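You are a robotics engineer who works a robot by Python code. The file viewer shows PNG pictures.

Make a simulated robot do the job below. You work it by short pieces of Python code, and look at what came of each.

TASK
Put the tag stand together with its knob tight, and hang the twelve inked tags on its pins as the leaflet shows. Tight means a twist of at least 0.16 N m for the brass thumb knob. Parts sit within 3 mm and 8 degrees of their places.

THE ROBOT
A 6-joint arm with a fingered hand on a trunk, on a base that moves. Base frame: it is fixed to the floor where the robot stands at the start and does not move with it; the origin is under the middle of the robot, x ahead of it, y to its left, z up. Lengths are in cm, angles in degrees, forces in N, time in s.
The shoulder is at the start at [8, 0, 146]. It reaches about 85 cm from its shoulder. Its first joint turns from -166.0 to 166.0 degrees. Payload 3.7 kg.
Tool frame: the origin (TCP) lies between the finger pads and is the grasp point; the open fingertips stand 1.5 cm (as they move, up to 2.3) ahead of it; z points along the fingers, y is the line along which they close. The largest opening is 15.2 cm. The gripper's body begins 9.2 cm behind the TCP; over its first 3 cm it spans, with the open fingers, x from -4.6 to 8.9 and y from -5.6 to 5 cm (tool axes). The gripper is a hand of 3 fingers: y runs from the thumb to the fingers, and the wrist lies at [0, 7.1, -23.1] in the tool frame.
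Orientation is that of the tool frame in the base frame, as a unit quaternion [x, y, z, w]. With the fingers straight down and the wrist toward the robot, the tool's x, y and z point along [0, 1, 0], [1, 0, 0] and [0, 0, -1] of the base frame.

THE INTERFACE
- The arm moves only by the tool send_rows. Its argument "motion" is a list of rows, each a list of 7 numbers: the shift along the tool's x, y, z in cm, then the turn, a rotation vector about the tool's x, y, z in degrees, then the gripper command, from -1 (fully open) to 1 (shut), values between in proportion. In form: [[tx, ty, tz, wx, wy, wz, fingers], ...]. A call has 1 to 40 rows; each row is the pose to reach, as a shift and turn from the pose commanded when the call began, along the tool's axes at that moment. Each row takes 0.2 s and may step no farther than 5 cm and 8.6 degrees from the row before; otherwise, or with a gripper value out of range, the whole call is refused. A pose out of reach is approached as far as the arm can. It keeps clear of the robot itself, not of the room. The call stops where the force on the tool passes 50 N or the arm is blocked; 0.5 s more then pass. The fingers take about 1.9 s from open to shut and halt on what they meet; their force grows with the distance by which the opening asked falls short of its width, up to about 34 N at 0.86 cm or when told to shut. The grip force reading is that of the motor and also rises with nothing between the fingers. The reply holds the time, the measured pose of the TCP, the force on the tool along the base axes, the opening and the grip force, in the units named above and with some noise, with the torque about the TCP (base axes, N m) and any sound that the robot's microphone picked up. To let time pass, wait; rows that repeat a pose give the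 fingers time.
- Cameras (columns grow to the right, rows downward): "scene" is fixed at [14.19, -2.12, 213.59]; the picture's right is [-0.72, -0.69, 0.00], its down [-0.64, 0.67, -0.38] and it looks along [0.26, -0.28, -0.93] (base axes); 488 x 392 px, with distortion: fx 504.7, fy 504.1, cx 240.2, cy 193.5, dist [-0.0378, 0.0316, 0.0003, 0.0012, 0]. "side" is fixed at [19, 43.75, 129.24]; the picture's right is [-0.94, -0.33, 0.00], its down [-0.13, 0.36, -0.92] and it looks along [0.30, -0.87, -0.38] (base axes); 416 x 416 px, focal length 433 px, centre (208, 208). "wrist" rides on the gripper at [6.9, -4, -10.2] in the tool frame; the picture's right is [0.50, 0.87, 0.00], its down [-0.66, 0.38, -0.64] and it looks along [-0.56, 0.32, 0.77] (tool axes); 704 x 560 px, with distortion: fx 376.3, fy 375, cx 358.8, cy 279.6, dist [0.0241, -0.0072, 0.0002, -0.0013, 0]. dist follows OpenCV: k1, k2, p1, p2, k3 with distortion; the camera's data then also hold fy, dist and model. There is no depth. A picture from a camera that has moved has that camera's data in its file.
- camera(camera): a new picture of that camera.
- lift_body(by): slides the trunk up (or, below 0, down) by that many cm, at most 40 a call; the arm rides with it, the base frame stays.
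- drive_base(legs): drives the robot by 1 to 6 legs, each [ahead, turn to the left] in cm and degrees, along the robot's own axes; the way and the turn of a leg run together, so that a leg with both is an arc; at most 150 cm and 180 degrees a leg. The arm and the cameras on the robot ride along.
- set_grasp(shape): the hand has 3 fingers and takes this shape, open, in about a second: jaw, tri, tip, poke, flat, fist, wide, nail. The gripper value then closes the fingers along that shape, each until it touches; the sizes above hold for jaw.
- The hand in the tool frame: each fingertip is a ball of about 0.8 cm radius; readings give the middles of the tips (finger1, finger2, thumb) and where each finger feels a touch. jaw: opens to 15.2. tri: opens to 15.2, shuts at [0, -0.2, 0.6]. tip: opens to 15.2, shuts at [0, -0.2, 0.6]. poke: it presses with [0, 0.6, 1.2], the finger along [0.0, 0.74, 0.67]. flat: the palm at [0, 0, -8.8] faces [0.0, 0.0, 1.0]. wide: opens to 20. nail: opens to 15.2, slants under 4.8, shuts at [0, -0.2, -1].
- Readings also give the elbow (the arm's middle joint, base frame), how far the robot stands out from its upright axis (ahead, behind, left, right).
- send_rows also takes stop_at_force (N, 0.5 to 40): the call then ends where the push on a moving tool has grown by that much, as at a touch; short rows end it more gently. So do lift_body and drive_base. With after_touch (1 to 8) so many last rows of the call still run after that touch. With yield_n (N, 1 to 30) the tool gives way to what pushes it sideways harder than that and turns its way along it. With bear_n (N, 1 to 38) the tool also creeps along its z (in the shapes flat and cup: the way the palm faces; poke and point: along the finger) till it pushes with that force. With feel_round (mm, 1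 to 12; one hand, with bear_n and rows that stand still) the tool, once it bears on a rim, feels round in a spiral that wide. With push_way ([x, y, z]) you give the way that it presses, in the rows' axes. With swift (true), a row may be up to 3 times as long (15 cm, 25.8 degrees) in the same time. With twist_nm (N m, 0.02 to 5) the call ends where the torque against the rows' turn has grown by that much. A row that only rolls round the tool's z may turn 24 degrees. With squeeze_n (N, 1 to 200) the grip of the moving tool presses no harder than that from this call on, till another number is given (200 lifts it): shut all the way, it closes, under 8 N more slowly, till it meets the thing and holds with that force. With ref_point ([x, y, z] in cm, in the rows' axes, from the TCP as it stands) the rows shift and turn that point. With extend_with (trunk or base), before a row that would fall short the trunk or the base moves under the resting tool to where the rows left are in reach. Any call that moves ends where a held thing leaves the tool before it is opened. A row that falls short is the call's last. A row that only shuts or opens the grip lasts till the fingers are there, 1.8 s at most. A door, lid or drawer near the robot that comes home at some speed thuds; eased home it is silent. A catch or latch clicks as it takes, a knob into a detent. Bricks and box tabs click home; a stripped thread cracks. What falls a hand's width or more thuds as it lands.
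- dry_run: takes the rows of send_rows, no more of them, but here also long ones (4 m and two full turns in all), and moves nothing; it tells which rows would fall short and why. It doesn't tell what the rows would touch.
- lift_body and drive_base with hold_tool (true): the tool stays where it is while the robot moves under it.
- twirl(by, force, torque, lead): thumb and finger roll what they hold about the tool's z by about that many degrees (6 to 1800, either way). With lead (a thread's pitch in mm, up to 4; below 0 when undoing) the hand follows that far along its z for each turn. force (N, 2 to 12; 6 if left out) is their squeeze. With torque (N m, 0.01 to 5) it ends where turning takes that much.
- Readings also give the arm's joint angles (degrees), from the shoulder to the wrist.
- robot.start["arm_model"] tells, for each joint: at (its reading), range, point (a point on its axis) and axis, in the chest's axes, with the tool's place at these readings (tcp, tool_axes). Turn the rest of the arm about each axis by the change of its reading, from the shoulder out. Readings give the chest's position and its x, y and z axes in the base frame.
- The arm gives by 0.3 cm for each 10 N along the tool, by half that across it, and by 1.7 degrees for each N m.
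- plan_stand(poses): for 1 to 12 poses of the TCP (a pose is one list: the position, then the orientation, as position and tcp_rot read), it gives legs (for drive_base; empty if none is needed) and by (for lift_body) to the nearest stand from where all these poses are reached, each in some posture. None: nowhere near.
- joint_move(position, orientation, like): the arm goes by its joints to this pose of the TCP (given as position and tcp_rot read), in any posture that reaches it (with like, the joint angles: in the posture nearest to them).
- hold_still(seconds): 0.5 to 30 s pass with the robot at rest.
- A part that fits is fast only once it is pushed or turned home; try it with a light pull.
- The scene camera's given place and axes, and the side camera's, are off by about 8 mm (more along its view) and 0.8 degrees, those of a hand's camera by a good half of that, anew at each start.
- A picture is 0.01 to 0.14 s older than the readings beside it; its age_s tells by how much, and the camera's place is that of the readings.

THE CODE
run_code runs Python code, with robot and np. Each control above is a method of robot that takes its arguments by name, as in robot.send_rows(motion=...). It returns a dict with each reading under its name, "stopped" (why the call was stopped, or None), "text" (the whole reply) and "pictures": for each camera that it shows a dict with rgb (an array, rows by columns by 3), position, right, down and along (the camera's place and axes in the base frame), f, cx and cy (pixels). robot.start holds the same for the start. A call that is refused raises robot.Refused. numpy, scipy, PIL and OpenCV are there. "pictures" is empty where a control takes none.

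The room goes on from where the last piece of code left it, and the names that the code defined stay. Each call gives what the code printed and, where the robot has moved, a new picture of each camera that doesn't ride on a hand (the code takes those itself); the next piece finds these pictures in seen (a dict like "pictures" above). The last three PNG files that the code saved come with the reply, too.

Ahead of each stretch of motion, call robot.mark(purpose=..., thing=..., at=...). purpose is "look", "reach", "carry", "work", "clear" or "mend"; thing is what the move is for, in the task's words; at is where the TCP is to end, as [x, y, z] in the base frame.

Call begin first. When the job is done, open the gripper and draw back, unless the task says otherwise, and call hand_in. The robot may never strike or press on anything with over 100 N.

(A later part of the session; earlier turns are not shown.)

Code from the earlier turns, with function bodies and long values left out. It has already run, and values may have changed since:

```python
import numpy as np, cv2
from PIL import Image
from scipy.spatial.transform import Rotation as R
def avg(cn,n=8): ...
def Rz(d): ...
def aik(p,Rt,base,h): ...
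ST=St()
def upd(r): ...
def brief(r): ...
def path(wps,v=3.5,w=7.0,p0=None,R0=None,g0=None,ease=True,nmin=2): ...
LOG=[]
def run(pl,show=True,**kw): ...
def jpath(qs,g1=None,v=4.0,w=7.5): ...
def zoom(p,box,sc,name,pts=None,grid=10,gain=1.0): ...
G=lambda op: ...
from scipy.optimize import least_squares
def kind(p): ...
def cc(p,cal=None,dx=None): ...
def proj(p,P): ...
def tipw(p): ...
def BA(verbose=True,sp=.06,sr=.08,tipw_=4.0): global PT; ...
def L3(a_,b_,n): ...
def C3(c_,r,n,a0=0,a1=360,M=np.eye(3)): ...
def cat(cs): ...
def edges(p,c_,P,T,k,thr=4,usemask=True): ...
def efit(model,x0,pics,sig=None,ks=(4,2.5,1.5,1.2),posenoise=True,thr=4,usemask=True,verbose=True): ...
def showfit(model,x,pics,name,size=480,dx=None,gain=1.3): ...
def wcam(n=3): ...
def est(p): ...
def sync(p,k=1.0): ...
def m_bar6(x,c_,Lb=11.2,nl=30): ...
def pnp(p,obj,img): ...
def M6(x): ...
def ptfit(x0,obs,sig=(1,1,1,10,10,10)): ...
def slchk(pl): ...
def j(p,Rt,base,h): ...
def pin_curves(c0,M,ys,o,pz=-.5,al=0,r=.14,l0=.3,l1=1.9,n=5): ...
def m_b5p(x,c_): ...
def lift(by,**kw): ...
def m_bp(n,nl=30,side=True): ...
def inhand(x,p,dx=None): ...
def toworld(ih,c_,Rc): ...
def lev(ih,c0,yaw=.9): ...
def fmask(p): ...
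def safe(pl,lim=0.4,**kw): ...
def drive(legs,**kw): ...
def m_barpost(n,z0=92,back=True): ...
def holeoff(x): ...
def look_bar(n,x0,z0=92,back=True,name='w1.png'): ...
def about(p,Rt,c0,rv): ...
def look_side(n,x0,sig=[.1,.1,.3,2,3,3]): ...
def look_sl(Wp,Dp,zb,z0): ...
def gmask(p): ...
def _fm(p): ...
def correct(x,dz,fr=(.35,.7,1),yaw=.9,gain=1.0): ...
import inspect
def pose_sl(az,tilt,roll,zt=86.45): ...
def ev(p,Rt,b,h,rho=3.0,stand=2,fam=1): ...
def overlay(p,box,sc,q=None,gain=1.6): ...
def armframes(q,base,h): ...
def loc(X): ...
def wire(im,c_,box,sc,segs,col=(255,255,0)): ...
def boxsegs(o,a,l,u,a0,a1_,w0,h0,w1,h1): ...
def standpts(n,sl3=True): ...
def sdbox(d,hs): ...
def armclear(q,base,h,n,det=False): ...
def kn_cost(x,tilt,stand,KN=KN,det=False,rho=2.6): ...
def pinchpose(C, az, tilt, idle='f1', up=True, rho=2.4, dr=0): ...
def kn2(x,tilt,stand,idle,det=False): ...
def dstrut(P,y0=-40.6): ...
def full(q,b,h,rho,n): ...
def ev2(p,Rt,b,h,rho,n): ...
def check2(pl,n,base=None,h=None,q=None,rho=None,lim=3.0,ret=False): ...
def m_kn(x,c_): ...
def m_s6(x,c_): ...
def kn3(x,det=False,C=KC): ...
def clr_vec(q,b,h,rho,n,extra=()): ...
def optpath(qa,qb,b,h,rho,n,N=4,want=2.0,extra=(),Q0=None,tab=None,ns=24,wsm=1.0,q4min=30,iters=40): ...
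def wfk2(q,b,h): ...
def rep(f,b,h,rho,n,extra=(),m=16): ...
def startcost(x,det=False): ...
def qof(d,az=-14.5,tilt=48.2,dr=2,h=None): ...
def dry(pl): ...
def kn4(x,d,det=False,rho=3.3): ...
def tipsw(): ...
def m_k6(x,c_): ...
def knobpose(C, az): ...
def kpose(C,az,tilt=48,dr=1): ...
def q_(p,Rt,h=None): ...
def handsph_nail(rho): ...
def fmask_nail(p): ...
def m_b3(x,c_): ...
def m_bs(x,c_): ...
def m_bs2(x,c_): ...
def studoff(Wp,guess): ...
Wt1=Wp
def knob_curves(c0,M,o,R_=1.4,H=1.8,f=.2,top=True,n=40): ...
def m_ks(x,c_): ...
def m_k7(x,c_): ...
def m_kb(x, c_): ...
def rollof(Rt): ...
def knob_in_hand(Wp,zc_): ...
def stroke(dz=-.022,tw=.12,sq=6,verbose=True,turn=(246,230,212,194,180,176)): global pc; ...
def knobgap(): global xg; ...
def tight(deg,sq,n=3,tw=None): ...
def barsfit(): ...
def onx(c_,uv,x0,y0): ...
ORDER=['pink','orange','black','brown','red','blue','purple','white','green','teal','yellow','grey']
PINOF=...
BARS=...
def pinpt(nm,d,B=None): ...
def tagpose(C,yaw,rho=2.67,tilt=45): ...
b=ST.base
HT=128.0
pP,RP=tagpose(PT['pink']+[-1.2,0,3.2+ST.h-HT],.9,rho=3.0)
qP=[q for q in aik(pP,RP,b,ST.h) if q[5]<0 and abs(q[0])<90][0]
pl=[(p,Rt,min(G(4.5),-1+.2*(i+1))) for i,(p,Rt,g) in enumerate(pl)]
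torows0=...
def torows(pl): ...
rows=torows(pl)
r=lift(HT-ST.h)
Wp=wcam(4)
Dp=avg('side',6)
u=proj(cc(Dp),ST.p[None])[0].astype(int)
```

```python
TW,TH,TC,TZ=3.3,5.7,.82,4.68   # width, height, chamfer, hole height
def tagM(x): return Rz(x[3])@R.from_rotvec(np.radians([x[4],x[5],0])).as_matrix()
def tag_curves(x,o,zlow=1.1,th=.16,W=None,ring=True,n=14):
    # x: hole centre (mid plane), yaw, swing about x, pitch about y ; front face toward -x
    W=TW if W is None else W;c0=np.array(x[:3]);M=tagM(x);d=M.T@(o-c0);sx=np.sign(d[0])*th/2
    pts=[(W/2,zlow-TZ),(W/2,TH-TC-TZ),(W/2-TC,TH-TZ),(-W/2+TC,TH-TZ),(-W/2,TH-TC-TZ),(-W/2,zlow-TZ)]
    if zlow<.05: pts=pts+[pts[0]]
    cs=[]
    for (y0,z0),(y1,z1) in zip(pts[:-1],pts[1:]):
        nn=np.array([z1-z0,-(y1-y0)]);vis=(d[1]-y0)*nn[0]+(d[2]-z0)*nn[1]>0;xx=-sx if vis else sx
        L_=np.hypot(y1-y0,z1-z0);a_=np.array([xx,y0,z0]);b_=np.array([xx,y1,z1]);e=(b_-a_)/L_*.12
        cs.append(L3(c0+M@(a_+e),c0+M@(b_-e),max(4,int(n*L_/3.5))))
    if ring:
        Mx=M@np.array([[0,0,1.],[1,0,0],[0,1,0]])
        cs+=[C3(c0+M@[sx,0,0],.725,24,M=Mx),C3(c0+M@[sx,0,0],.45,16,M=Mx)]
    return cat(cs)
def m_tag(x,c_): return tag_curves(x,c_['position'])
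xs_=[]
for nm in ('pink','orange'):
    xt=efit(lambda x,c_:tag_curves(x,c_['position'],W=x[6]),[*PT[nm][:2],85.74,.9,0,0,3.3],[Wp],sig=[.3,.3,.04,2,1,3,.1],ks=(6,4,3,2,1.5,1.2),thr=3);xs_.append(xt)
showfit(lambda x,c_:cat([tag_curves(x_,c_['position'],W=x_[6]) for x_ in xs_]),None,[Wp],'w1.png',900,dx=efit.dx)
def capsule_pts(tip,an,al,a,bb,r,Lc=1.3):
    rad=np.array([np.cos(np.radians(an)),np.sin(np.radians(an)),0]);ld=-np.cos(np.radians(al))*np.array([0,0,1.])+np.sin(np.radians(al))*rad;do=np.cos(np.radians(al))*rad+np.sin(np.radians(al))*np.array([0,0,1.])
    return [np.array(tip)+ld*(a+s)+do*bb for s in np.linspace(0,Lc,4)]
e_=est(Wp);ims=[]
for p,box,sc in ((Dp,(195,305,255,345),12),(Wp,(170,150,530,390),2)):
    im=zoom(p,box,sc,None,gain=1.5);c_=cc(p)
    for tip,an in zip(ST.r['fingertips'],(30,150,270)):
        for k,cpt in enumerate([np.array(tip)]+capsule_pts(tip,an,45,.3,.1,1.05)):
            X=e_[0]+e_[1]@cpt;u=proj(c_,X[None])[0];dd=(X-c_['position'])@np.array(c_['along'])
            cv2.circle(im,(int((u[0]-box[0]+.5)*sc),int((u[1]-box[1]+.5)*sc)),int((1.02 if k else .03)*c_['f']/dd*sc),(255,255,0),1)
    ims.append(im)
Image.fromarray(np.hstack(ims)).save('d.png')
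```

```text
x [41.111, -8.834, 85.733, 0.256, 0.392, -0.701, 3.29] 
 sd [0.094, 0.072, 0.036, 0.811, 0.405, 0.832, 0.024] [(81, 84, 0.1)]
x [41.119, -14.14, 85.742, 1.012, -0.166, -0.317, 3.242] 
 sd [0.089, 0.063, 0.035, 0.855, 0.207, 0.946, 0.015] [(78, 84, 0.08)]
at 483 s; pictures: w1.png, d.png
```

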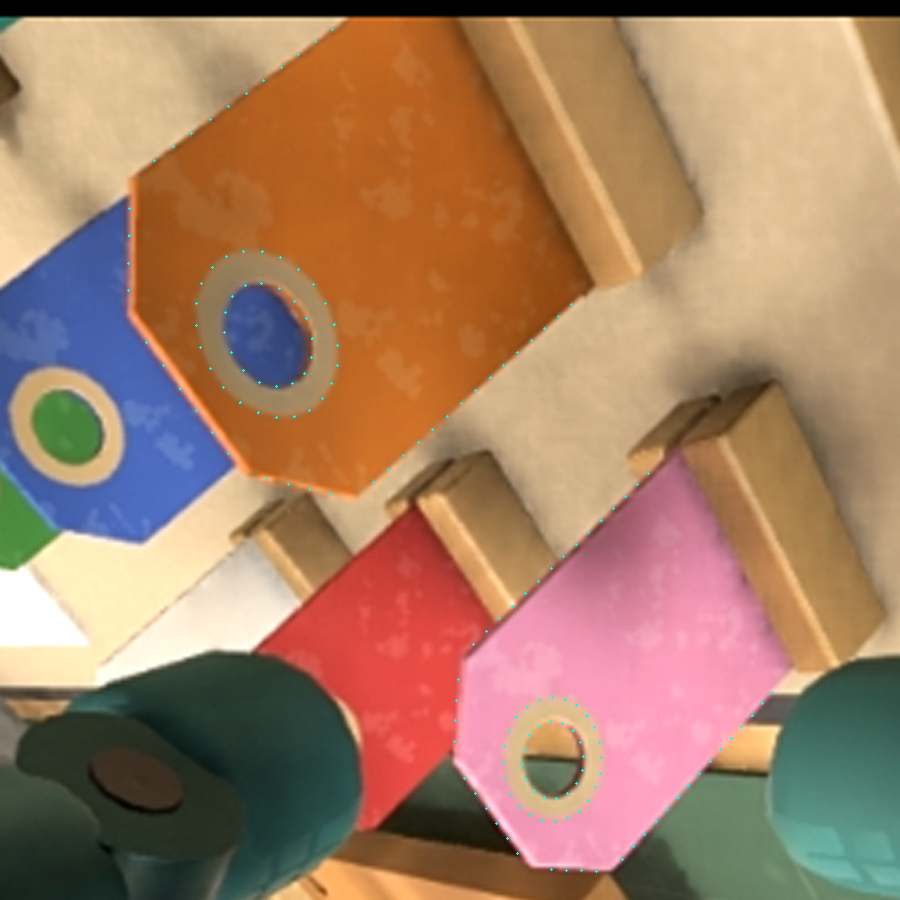

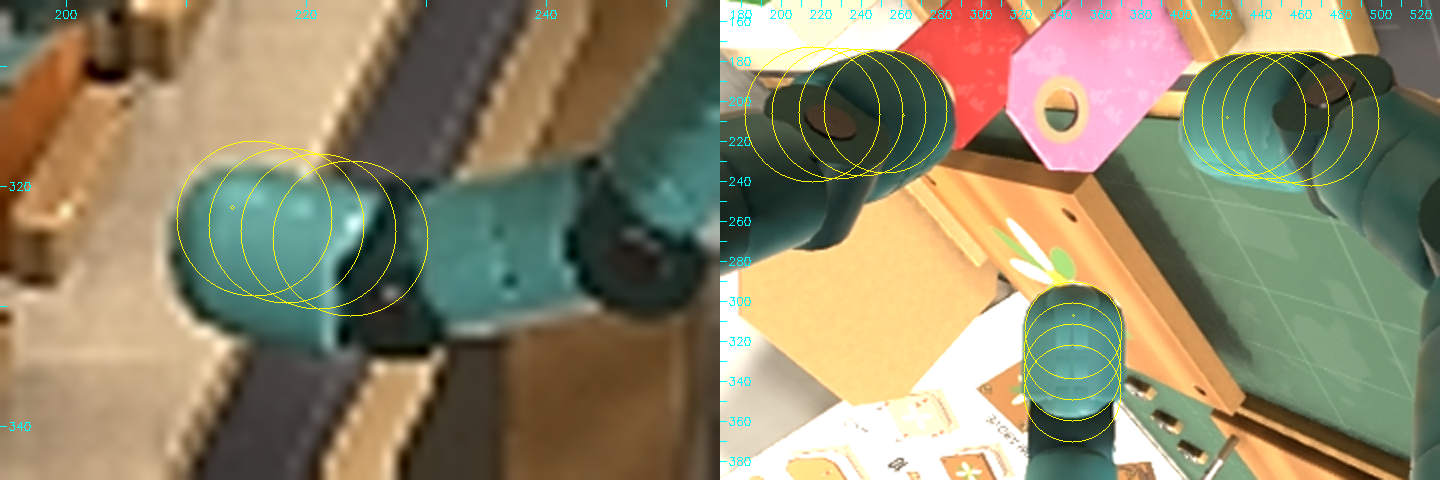

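```python
GRID=dict(pink=(0,0),orange=(0,1),black=(0,2),brown=(0,3),red=(1,0),blue=(1,1),teal=(1,2),purple=(1,3),white=(2,0),green=(2,1),yellow=(2,2),grey=(2,3))
TG=dict(W=3.25,top=1.02,C=.82,ro=.725,ri=.45,th=.16)
def tag_curves(x,o,zlow=1.1,g=None,n=14,ring=True):
    g=TG if g is None else g;W,top,C=g['W'],g['top'],g['C'];c0=np.array(x[:3]);M=tagM(x);d=M.T@(o-c0);sx=np.sign(d[0])*g['th']/2
    pts=[(W/2,zlow-TZ),(W/2,top-C),(W/2-C,top),(-W/2+C,top),(-W/2,top-C),(-W/2,zlow-TZ)]
    if zlow<.05: pts=pts+[pts[0]]
    cs=[]
    for (y0,z0),(y1,z1),m in zip(pts[:-1],pts[1:],(n,5,7,5,n,n)):
        nn=np.array([z1-z0,-(y1-y0)]);vis=(d[1]-y0)*nn[0]+(d[2]-z0)*nn[1]>0;xx=-sx if vis else sx
        L_=np.hypot(y1-y0,z1-z0);a_=np.array([xx,y0,z0]);b_=np.array([xx,y1,z1]);e=(b_-a_)/L_*.12
        cs.append(L3(c0+M@(a_+e),c0+M@(b_-e),m))
    if ring:
        Mx=M@np.array([[0,0,1.],[1,0,0],[0,1,0]])
        cs+=[C3(c0+M@[sx,0,0],g['ro'],24,M=Mx),C3(c0+M@[sx,0,0],g['ri'],16,M=Mx)]
    return cat(cs)
def gridm(names):
    def f(x,c_):
        g=dict(W=x[4],top=x[5],C=x[6],ro=x[7],ri=x[8],th=.16)
        return cat([tag_curves([*(x[:3]+Rz(x[3])@[GRID[k][0]*6.2,-GRID[k][1]*5.2,0]),x[3],0,0],c_['position'],g=g,zlow=1.1 if GRID[k][0]==(0 if c_['position'][0]<45 else 2) else 3.2) for k in names])
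    return f
Wf=Wp
x1=efit(gridm(['pink','orange','blue','green','yellow']),[41.0,-8.87,85.75,.9,3.25,1.02,.82,.725,.45],[Wf],sig=[.4,.4,.3,1,.2,.1,.1,.1,.1],ks=(6,4,3,2,1.5,1.2),thr=3);showfit(gridm(['pink','orange','blue','green','yellow']),x1,[Wf],'w1.png',900,dx=efit.dx)
x2=efit(gridm(['grey','purple','teal','black','orange','green','white']),[40.75,-8.87,85.75,.9,3.25,1.02,.82,.725,.45],[Wt1],sig=[.4,.4,.3,1,.2,.1,.1,.1,.1],ks=(4,3,2,1.5,1.2),thr=3)
```

```text
x [40.87, -8.964, 85.884, 0.684, 3.189, 0.992, 0.806, 0.709, 0.441] 
 sd [0.061, 0.062, 0.06, 0.082, 0.004, 0.006, 0.008, 0.002, 0.003] [(364, 425, 0.15)]
x [40.785, -8.879, 85.789, 0.849, 3.199, 1.019, 0.797, 0.708, 0.436] 
 sd [0.067, 0.07, 0.06, 0.082, 0.008, 0.006, 0.01, 0.003, 0.004] [(476, 595, 0.13)]
at 483 s; pictures: w1.png
```

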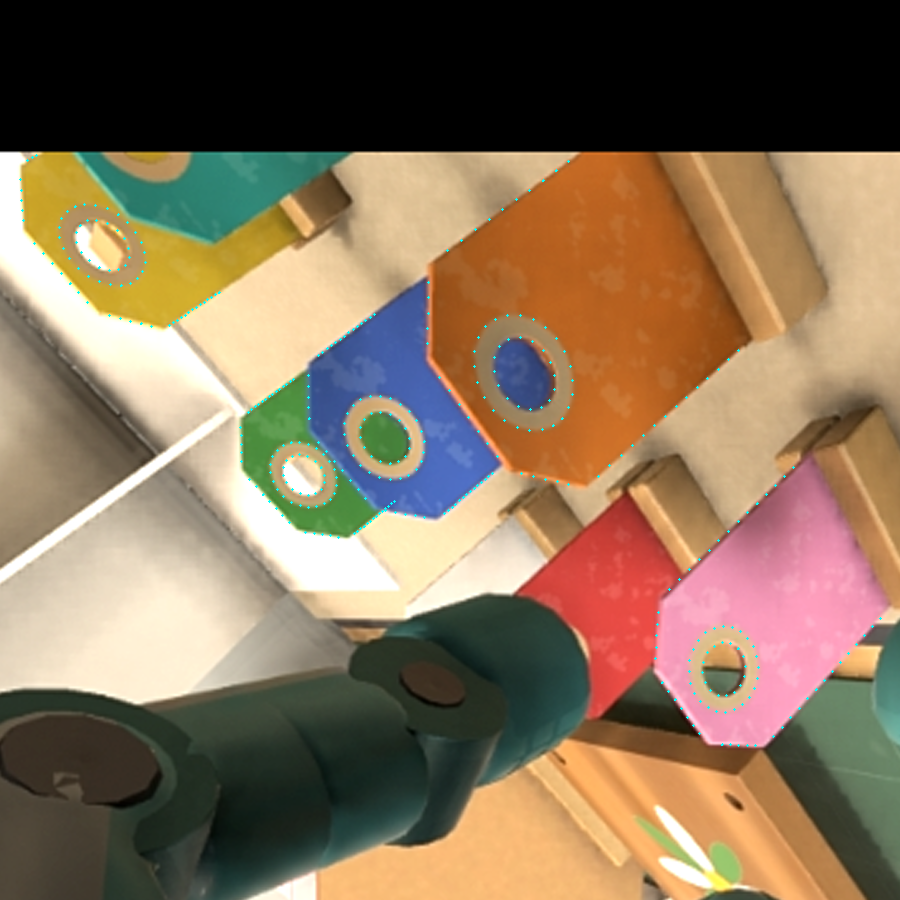

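```python
TG.update(W=3.195,top=1.0,C=.8,ro=.709,ri=.44)
def look_tag(x0,Wp=None,zlow=1.1,sig=(.3,.3,.3,2,2,3),name='w1.png',ks=(8,5,3,2,1.5,1.2),size=700):
    Wp=wcam(3) if Wp is None else Wp
    f=lambda x,c_:tag_curves(x,c_['position'],zlow=zlow)
    x=efit(f,x0,[Wp],sig=sig,ks=ks,thr=3,posenoise=False)
    if name: showfit(f,x,[Wp],name,size)
    return x,Wp
def spheresw(Wp):
    e_=est(Wp);out=[]
    for tip,an in zip(Wp['tips'][1:],(150,270)):
        out.append(e_[0]+e_[1]@(tip+.283*np.array([np.cos(np.radians(an)),np.sin(np.radians(an)),0])+[0,0,-.141]))
    return np.array(out)
def grip_pose(xt,bias=0,delta=.3,dz=-.08,yaw=None):
    yaw=xt[3] if yaw is None else yaw
    return tagpose(np.array(xt[:3])+Rz(yaw)@[-delta,bias,dz],yaw,rho=2.64)
xt,Wp=look_tag([40.87,-8.96,85.88,.8,0,0],Wp,sig=(.3,.3,.3,.5,.5,1),name=None)
sync(Wp);pg,Rg=grip_pose(xt,bias=.08,yaw=.8)
pl=path([(pg+[-.15,0,1.7],Rg,G(4.15)),(pg+[0,0,.7],Rg,G(4.15))],v=1.0,ease=False)
r=run(pl)
xt,Wp=look_tag(xt,sig=(.3,.3,.3,1,1,2));print('spheres rel. hole',(spheresw(Wp)-xt[:3]).round(2))
```

```text
x [40.829, -8.979, 85.868, 0.848, 0.19, -0.556] 
 sd [0.048, 0.025, 0.024, 0.408, 0.29, 0.555] [(83, 85, 0.13)]
{'stopped': None, 'time_s': 484.3, 'position': [39.2, -8.92, 85.97], 'contact_force': [0.7, -0.5, 0.6], 'moment': [0.01, -0.02, -0.03], 'opening': 4.26, 'grasp_force': 0.1, 'fingertips': [[2.54, 1.56, 0.56], [-2.38, 1.39, 0.6], [0.03, -2.97, 0.62]], 'joint angles': [-49.0, 9.4, 0.0, 98.6, -68.6, -84.8, -70.9], 'chest position': [-13.41, -26.14, 128.12]}
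    joints allow a turn about the tool's z of: [60.0, -80.0]
  err [ 0.03  0.   -0.01] [-0.01  0.17  0.06]
x [40.905, -8.892, 85.882, 1.184, 0.314, -0.725] 
 sd [0.055, 0.031, 0.018, 0.578, 0.384, 0.706] [(78, 85, 0.1)]
spheres rel. hole [[-0.44  2.63  0.75]
 [-0.28 -2.84  0.8 ]]
at 484 s; pictures: scene, side, w1.png
```

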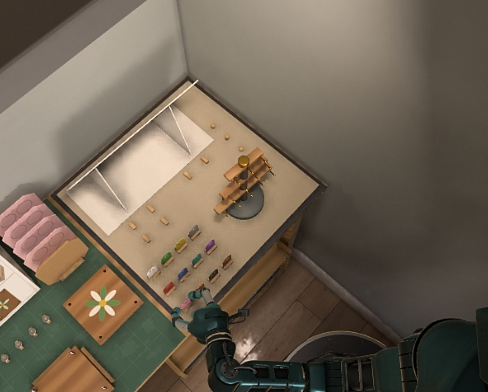

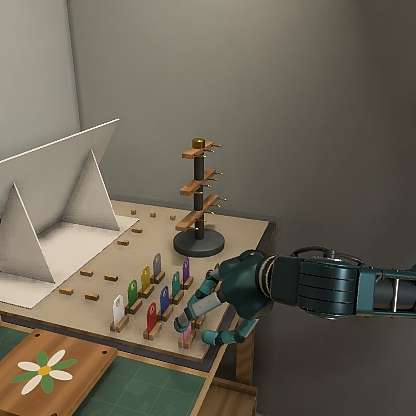

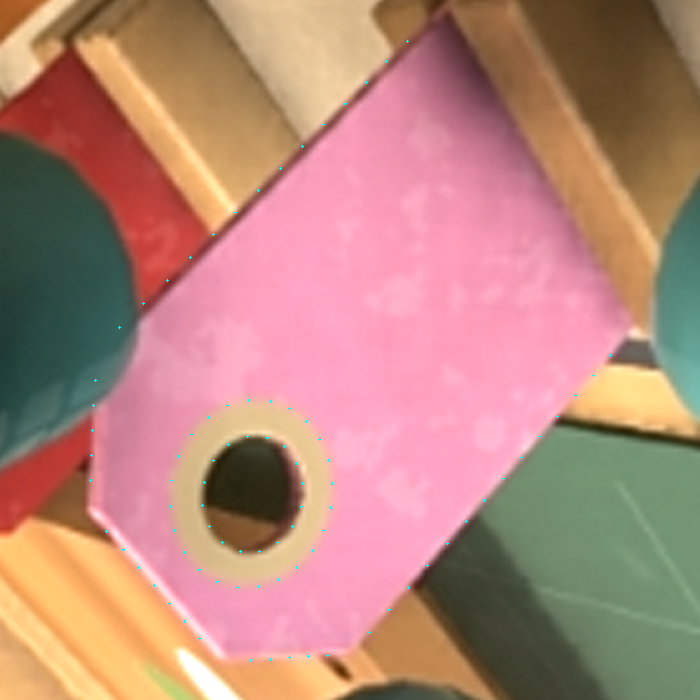

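```python
p0=ST.cp.copy();d=np.array([.09,.13,0])
r=run([(p0+d+[0,0,-dz],ST.cR,ST.g) for dz in (.15,.38,.58)],stop_at_force=2.5)
xt,Wp=look_tag(xt,sig=(.3,.3,.3,1,1,2),name=None);print('spheres rel. hole',(spheresw(Wp)-xt[:3]).round(2))
xo,_=look_tag([40.95,-14.12,85.88,.8,0,0],Wp,sig=(.3,.3,.3,2,3,5),name=None)
Image.fromarray(Wp['rgb']).save('w1.png')
```

```text
{'stopped': None, 'time_s': 485.2, 'position': [39.2, -8.7, 85.43], 'contact_force': [0.6, -0.2, -0.1], 'moment': [-0.01, -0.01, 0.0], 'opening': 4.27, 'grasp_force': 0.1, 'fingertips': [[2.54, 1.56, 0.56], [-2.38, 1.39, 0.6], [0.03, -2.97, 0.62]], 'joint angles': [-49.1, 9.7, 0.0, 97.1, -68.7, -84.4, -69.7], 'chest position': [-13.41, -26.15, 128.12]}
    joints allow a turn about the tool's z of: [60.0, -80.0]
  err [-0.06  0.09  0.03] [-0.01  0.17  0.06]
x [41.251, -8.528, 85.948, 0.699, 0.779, 1.725] 
 sd [0.06, 0.034, 0.017, 0.63, 0.402, 0.754] [(79, 85, 0.21)]
spheres rel. hole [[-0.7   2.52  0.19]
 [-0.53 -2.95  0.24]]
x [41.076, -14.028, 85.955, 1.228, -0.209, 0.625] 
 sd [0.029, 0.004, 0.009, 1.041, 0.117, 0.833] [(76, 85, 0.1)]
at 485 s; pictures: scene, side, w1.png
```

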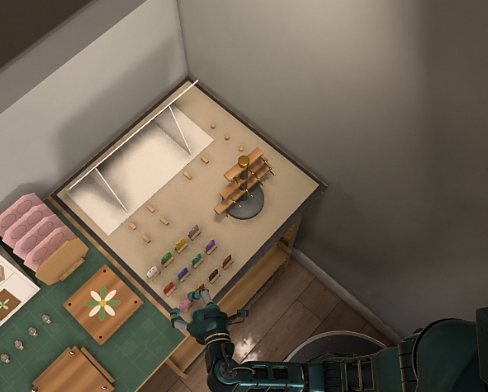

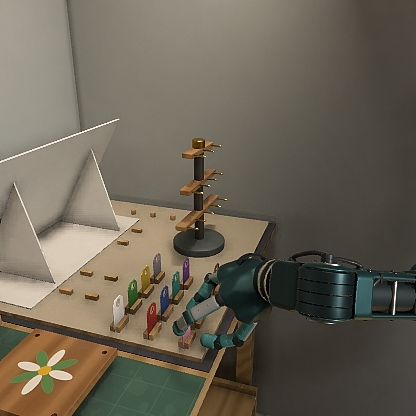

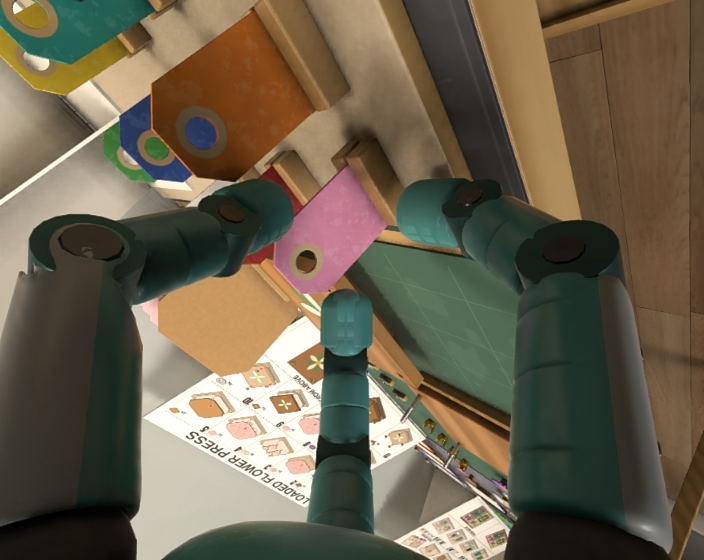

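```python
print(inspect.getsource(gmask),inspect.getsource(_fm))
f=lambda x,c_:tag_curves(x,c_['position'])
showfit(f,xt,[Wp],'w1.png',800)
m=fmask(Wp);im=Wp['rgb'].copy();im[m]=im[m]//3+np.array([120,0,0],np.uint8);Image.fromarray(cv2.resize(im[130:370,200:480],None,fx=3,fy=3)).save('w2.png')
```

```text
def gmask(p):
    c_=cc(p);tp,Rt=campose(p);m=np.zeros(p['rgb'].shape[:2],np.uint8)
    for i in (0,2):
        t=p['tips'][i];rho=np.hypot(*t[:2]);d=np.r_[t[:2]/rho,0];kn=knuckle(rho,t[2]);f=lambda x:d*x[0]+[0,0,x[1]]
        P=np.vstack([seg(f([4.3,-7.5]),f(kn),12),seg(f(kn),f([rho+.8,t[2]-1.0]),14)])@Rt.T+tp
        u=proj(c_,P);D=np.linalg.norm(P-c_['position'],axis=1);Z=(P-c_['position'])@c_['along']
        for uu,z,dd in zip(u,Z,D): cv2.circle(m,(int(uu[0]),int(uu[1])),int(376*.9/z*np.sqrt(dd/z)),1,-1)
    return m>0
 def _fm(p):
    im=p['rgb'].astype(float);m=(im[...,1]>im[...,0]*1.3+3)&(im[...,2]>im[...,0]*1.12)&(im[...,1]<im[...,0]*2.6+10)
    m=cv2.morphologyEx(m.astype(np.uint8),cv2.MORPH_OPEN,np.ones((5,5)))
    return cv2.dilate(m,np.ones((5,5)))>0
at 485 s; pictures: w1.png, w2.png
```

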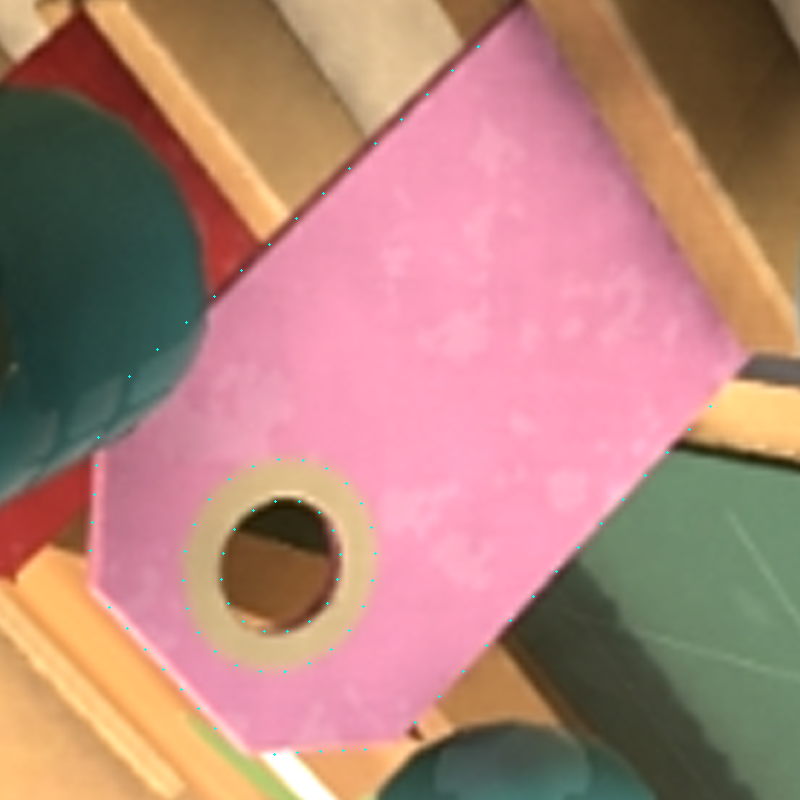

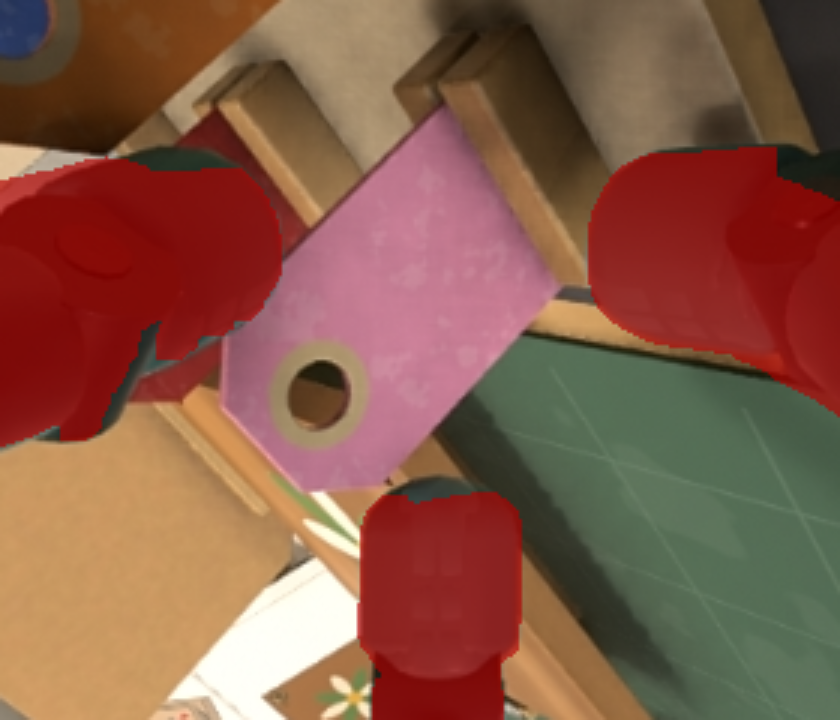

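```python
def tag_parts(x,o,zlow=1.1):
    g=TG;W,top,C=g['W'],g['top'],g['C'];c0=np.array(x[:3]);M=tagM(x);d=M.T@(o-c0);sx=np.sign(d[0])*g['th']/2
    pts=[(W/2,zlow-TZ),(W/2,top-C),(W/2-C,top),(-W/2+C,top),(-W/2,top-C),(-W/2,zlow-TZ)]
    if zlow<.05: pts=pts+[pts[0]]
    cs=[];w=[]
    for (y0,z0),(y1,z1),m in zip(pts[:-1],pts[1:],(16,5,7,5,16,10)):
        nn=np.array([z1-z0,-(y1-y0)]);nn=nn/np.linalg.norm(nn);v=((d[1]-y0)*nn[0]+(d[2]-z0)*nn[1])/np.linalg.norm(d)
        xx=0 if v>0 else sx
        L_=np.hypot(y1-y0,z1-z0);a_=np.array([xx,y0,z0]);b_=np.array([xx,y1,z1]);e=(b_-a_)/L_*.12
        cs.append(L3(c0+M@(a_+e),c0+M@(b_-e),m));w+=[1 if v<=0 else 1/(1+v*12)]*m
    Mx=M@np.array([[0,0,1.],[1,0,0],[0,1,0]])
    cs+=[C3(c0+M@[sx,0,0],g['ro'],28,M=Mx),C3(c0+M@[sx,0,0],g['ri'],16,M=Mx)];w+=[1]*28+[.4]*16
    P,T=cat(cs);return P,T,np.array(w)
def tipmask(p):
    if 'tmask' in p: return p['tmask']
    c_=cc(p);e_=est(p);m=gmask(p).astype(np.uint8)
    for tip,an in zip(p['tips'],(30,150,270)):
        for cpt in capsule_pts(tip,an,45,.3,.1,1.05,Lc=2.2):
            X=e_[0]+e_[1]@cpt;u=proj(c_,X[None])[0];dd=(X-c_['position'])@np.array(c_['along'])
            cv2.circle(m,(int(u[0]),int(u[1])),int(1.06*376/dd)+4,1,-1)
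    p['tmask']=m>0;return p['tmask']
def wfit(parts,x0,p,sig,ks=(8,5,3,2,1.5,1.3),thr=3,prior=None,extra=None,sp=.5):
    x=np.array(x0,float);prior=x.copy() if prior is None else np.array(prior,float);sig=np.array(sig,float);c_=cc(p);tm=tipmask(p) if kind(p)=='w' else None;H,W=p['rgb'].shape[:2]
    for k in ks:
        P,T,w=parts(x,c_['position']);u,n,ok=edges(p,c_,P,T,k,thr,False)
        if tm is not None: ok&=~tm[np.clip(u[:,1].astype(int),0,H-1),np.clip(u[:,0].astype(int),0,W-1)]
        w=w[ok]
        def res(x):
            e=((proj(c_,parts(x,c_['position'])[0])-u)*n).sum(1)[ok]*w/max(sp,k/5)
            return np.r_[np.sign(e)*np.sqrt(np.log1p(e**2))*.7,(x-prior)/sig,extra(x) if extra else []]
        r=least_squares(res,x,x_scale=np.minimum(sig,1),max_nfev=12);x=r.x
    e=((proj(c_,parts(x,c_['position'])[0])-u)*n).sum(1)[ok];wfit.q=(int(ok.sum()),len(ok),round(float(np.median(np.abs(e[w>.9]))),2) if (w>.9).any() else None)
    wfit.sd=np.sqrt(np.diag(np.linalg.pinv(r.jac.T@r.jac)));return x
def look_tag(x0,Wp=None,zlow=1.1,sig=(.12,.15,.1,1,1,2),name='w1.png',ks=(8,5,3,2,1.5,1.3),size=700,prior=None,extra=None):
    Wp=wcam(3) if Wp is None else Wp
    x=wfit(lambda x,o:tag_parts(x,o,zlow),x0,Wp,sig,ks,prior=prior,extra=extra);print('tag',x.round(2).tolist(),wfit.sd.round(2).tolist(),wfit.q)
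    if name: showfit(lambda x,c_:tag_parts(x,c_['position'],zlow)[:2],x,[Wp],name,size)
    return x,Wp
def rack(nm): return np.r_[np.array([40.9,-8.93,85.89])+Rz(.8)@[GRID[nm][0]*6.2,-GRID[nm][1]*5.2,0],.8,0,0]
for p in LOG[-3:]:
    xt,_=look_tag(rack('pink'),p,name=None);print('  spheres',(spheresw(p)-xt[:3]).round(2).tolist())
    xo,_=look_tag(rack('orange'),p,name=None)
xt,_=look_tag(rack('pink'),Wp)
```

```text
tag [40.87, -8.96, 85.84, 1.05, 0.3, -0.63] [0.07, 0.04, 0.04, 0.72, 0.6, 1.02] (93, 93, 0.14)
  spheres [[-1.49, 2.93, 3.35], [-1.42, -2.95, 3.39]]
tag [40.94, -14.16, 85.84, 0.75, -0.14, -0.07] [0.04, 0.01, 0.02, 0.85, 0.25, 1.1] (88, 93, 0.06)
tag [40.91, -8.89, 85.88, 0.91, 0.34, -0.38] [0.07, 0.04, 0.02, 0.71, 0.61, 0.95] (89, 93, 0.12)
  spheres [[-0.45, 2.63, 0.76], [-0.29, -2.84, 0.81]]
tag [41.0, -14.09, 85.87, 0.75, -0.09, -0.1] [0.04, 0.01, 0.02, 0.87, 0.17, 1.04] (84, 93, 0.07)
tag [41.05, -8.64, 86.0, 0.33, 0.48, 1.23] [0.07, 0.04, 0.02, 0.75, 0.62, 0.96] (86, 93, 0.15)
  spheres [[-0.5, 2.63, 0.14], [-0.33, -2.84, 0.19]]
tag [41.05, -14.03, 85.96, 0.76, -0.18, -0.11] [0.04, 0.01, 0.01, 0.88, 0.16, 1.07] (80, 93, 0.06)
tag [41.05, -8.64, 86.0, 0.33, 0.48, 1.23] [0.07, 0.04, 0.02, 0.75, 0.62, 0.96] (86, 93, 0.15)
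at 485 s; pictures: w1.png
```

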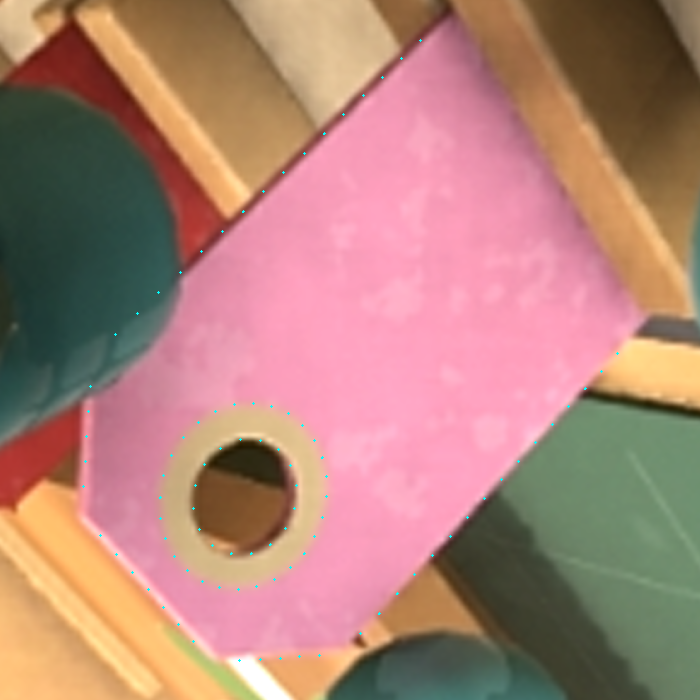

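```python
for p in LOG[-3:]:
    x1=efit(gridm(['blue','green','yellow','teal']),[40.9,-8.93,85.89,.8,3.195,1.0,.8,.709,.44],[p],sig=[.2,.2,.2,.1,.001,.001,.001,.001,.001],ks=(6,4,3,2,1.5,1.2),thr=3,posenoise=False,usemask=False);print(est(p)[0].round(2))
zoom(Wp,(140,0,420,240),4,'w1.png',gain=1.3);None
```

```text
x [40.913, -8.968, 85.827, 0.679, 3.195, 1.0, 0.8, 0.709, 0.44] 
 sd [0.018, 0.006, 0.006, 0.033, 0.001, 0.001, 0.001, 0.001, 0.001] [(266, 340, 0.18)]
[37.9  -8.99 88.38]
x [40.942, -8.891, 85.866, 0.716, 3.194, 1.0, 0.8, 0.709, 0.44] 
 sd [0.016, 0.005, 0.004, 0.03, 0.001, 0.001, 0.001, 0.001, 0.001] [(265, 340, 0.24)]
[39.11 -8.92 85.9 ]
x [40.979, -8.832, 85.959, 0.807, 3.194, 0.999, 0.8, 0.709, 0.44] 
 sd [0.017, 0.005, 0.004, 0.03, 0.001, 0.001, 0.001, 0.001, 0.001] [(237, 340, 0.25)]
[39.2  -8.67 85.4 ]
at 485 s; pictures: w1.png
```

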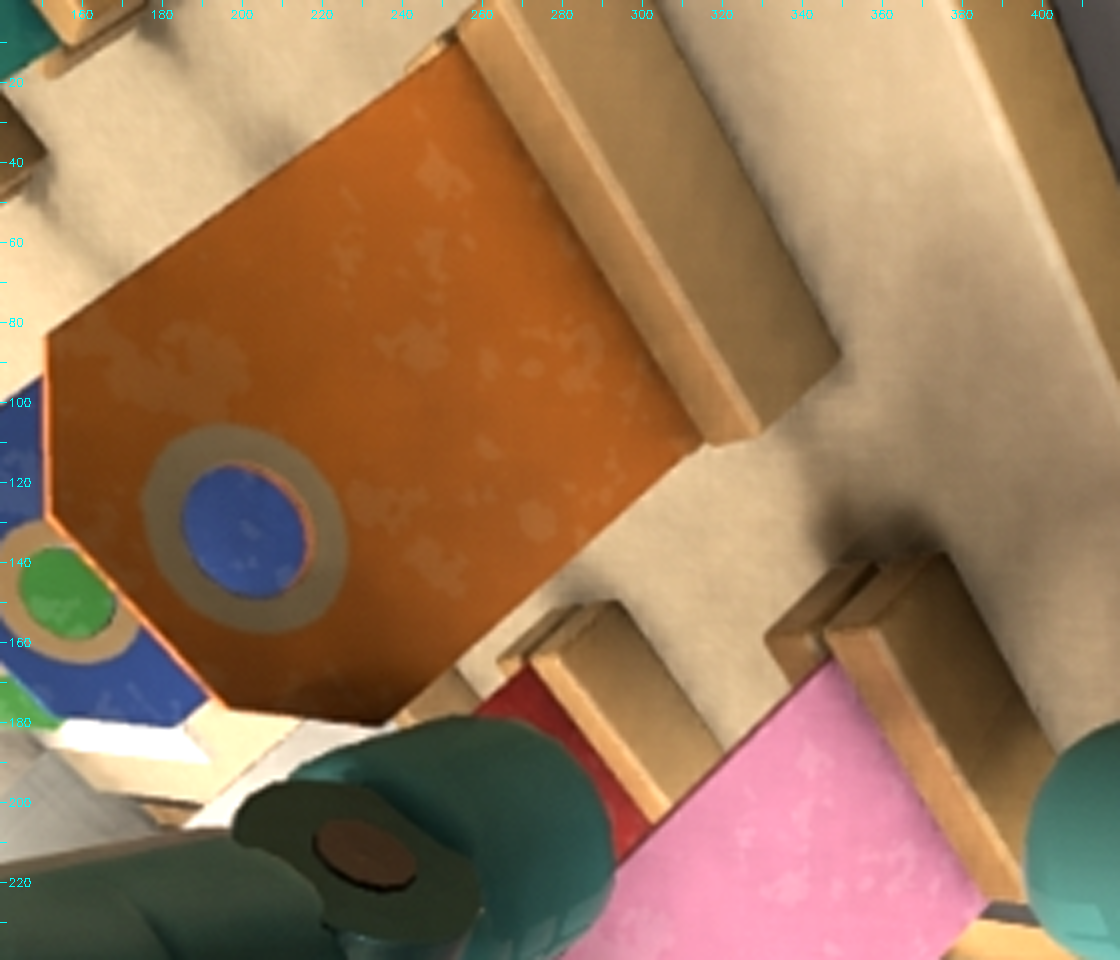

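```python
p1=ST.cp+[.16,0,0]
r=run([(p1,ST.cR,ST.g),(p1,ST.cR,1),(p1,ST.cR,1)],squeeze_n=3)
xt,Wp=look_tag(xt,sig=(.15,.15,.15,2,2,3),name=None);print('  spheres',(spheresw(Wp)-xt[:3]).round(2).tolist())
Image.fromarray(Wp['rgb']).save('w1.png');e_=est(Wp)
tl=[l for l in r['text'].split('\n') if l.startswith('touch')];print(tl)
```

```text
{'stopped': None, 'time_s': 486.5, 'position': [39.47, -8.79, 85.4], 'contact_force': [-0.3, -0.9, -0.1], 'moment': [0.02, -0.02, -0.01], 'opening': 3.25, 'grasp_force': 0.0, 'fingertips': [[1.47, 0.88, 0.59], [-2.38, 1.45, 0.6], [-0.09, -2.7, 0.62]], 'joint angles': [-48.8, 9.7, 0.0, 97.1, -68.6, -84.1, -69.8], 'chest position': [-13.41, -26.14, 128.12]}
    mean force: [-0.38, 0.04, 0.25]
    joints allow a turn about the tool's z of: [60.0, -80.0]
  err [0.05 0.   0.  ] [-0.01  0.17  0.06]
tag [41.17, -8.65, 85.95, 0.54, 0.7, 2.3] [0.09, 0.05, 0.03, 1.11, 0.88, 1.29] (74, 93, 0.14)
  spheres [[-0.45, 2.55, 0.14], [-0.29, -2.68, 0.18]]
[]
at 486 s; pictures: scene, side, w1.png
```

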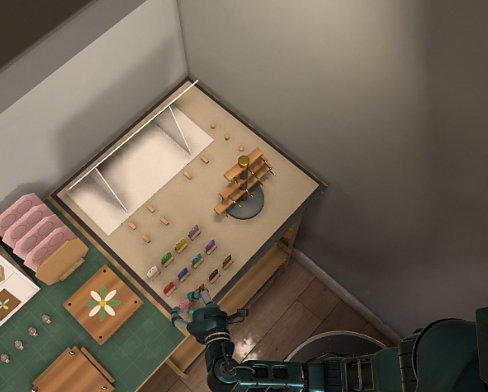

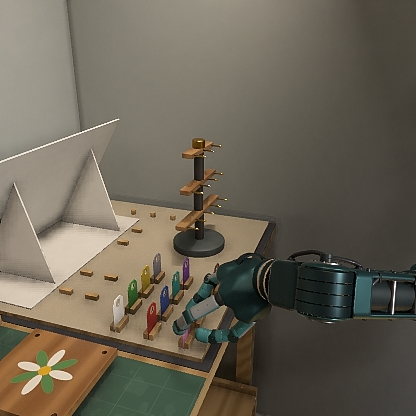

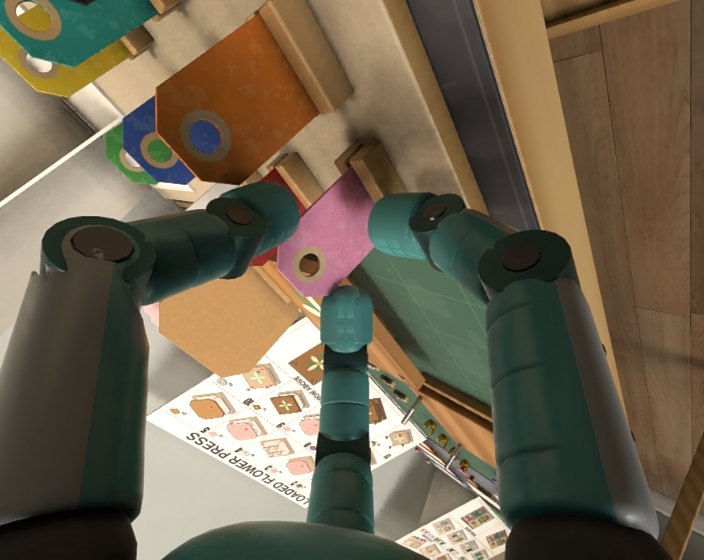

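```python
import inspect,time
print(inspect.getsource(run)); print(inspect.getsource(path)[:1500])
print(TG,TZ,PINOF,GRID,ORDER,BARS)
print(ST.r['text'])
Wp=wcam(3);Image.fromarray(Wp['rgb']).save('w0.png')
x,_=look_tag(xt,Wp)
print(spheresw(Wp)-x[:3])
```

```text
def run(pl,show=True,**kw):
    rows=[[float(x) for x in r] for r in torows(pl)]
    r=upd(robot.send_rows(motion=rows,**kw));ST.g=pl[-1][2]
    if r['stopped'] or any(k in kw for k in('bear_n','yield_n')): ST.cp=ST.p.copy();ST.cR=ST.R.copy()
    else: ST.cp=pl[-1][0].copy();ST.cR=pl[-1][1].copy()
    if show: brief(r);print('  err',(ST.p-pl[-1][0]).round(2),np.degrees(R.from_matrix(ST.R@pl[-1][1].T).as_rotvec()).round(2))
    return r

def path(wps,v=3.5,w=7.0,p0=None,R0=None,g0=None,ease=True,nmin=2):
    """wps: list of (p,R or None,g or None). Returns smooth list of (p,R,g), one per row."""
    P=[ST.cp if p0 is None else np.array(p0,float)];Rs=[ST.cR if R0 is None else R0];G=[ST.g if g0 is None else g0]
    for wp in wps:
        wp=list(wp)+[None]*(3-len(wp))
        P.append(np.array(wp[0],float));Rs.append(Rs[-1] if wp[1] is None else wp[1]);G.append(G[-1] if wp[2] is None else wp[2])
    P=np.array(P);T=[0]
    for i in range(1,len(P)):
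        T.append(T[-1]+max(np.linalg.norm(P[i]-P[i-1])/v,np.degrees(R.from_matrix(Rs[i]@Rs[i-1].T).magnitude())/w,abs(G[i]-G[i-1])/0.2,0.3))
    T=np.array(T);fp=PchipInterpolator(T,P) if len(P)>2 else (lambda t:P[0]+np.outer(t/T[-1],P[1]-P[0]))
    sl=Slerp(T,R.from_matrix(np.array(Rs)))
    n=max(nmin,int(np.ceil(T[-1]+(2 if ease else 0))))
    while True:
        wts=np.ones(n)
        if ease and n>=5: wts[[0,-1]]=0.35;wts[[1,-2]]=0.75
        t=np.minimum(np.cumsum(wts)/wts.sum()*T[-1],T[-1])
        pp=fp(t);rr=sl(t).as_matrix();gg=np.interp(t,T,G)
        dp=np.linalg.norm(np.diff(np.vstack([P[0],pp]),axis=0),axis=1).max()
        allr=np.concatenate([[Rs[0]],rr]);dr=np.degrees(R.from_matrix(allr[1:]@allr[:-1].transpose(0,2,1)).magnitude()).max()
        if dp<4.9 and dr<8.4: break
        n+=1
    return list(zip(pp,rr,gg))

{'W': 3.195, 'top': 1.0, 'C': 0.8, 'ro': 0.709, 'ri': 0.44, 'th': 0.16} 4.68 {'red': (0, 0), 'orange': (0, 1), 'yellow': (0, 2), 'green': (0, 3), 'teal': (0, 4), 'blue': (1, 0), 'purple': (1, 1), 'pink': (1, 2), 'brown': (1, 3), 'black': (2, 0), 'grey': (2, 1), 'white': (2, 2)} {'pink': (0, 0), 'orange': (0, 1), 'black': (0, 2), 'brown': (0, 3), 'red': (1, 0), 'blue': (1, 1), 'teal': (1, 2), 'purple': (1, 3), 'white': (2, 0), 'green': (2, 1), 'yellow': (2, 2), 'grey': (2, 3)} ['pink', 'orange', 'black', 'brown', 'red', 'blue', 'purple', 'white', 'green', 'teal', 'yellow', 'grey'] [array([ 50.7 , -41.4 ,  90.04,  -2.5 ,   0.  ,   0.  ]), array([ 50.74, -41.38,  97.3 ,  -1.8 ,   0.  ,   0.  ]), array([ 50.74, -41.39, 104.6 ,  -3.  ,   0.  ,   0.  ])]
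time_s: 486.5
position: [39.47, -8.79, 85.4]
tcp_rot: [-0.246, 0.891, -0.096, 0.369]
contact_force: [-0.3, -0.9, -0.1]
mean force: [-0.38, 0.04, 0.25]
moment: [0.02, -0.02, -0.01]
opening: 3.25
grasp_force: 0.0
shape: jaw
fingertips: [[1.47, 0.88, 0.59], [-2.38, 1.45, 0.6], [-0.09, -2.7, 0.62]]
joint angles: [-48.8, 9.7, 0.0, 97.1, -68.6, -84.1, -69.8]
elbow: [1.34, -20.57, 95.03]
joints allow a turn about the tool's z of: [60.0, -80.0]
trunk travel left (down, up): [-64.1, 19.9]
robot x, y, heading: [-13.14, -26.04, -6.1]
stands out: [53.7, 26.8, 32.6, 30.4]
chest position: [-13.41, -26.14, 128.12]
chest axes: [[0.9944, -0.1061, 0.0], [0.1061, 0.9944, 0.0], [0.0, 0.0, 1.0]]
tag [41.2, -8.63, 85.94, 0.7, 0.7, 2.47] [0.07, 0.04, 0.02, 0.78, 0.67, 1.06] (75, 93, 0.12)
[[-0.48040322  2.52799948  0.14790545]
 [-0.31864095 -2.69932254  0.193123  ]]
at 486 s; pictures: w0.png, w1.png
```

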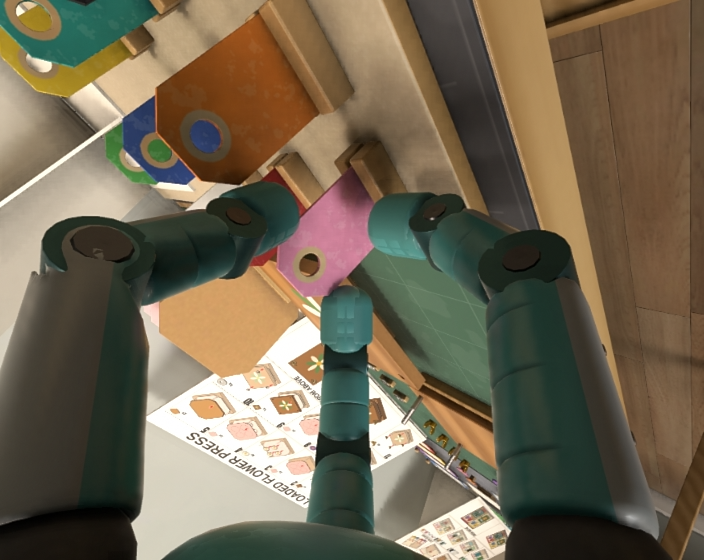

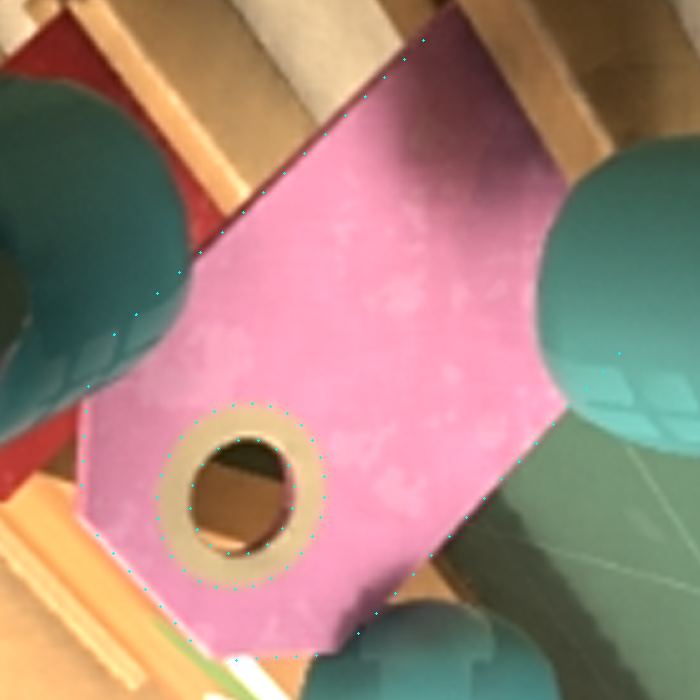

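```python
r=run([(ST.cp,ST.cR,1.0)]*4,squeeze_n=4)
Wp=wcam(3);Image.fromarray(Wp['rgb']).save('w0.png')
x,_=look_tag(x,Wp)
print(spheresw(Wp)-x[:3])
```

```text
{'stopped': None, 'time_s': 487.5, 'position': [39.43, -8.79, 85.43], 'contact_force': [-1.4, -0.4, 0.4], 'moment': [-0.03, 0.0, 0.01], 'opening': 2.41, 'grasp_force': 3.3, 'fingertips': [[0.33, 0.14, 0.39], [-2.14, 1.22, 0.58], [0.01, -2.4, 0.6]], 'joint angles': [-48.9, 9.7, 0.0, 97.1, -68.7, -84.2, -69.8], 'chest position': [-13.44, -26.15, 128.12]}
    mean force: [-0.37, -0.2, 0.14]
    touch: [-, [-2.12, 0.55, 0.89], [-0.45, -2.07, 0.89]]
    joints allow a turn about the tool's z of: [60.0, -80.0]
  err [0.01 0.   0.03] [-0.01  0.17  0.06]
tag [41.22, -8.62, 85.93, 0.73, 0.15, 2.36] [0.08, 0.04, 0.02, 0.85, 0.8, 1.29] (64, 93, 0.12)
[[-0.61904945  2.19202834  0.13907928]
 [-0.56806186 -2.5078791   0.08354862]]
at 488 s; pictures: scene, side, w0.png, w1.png
```

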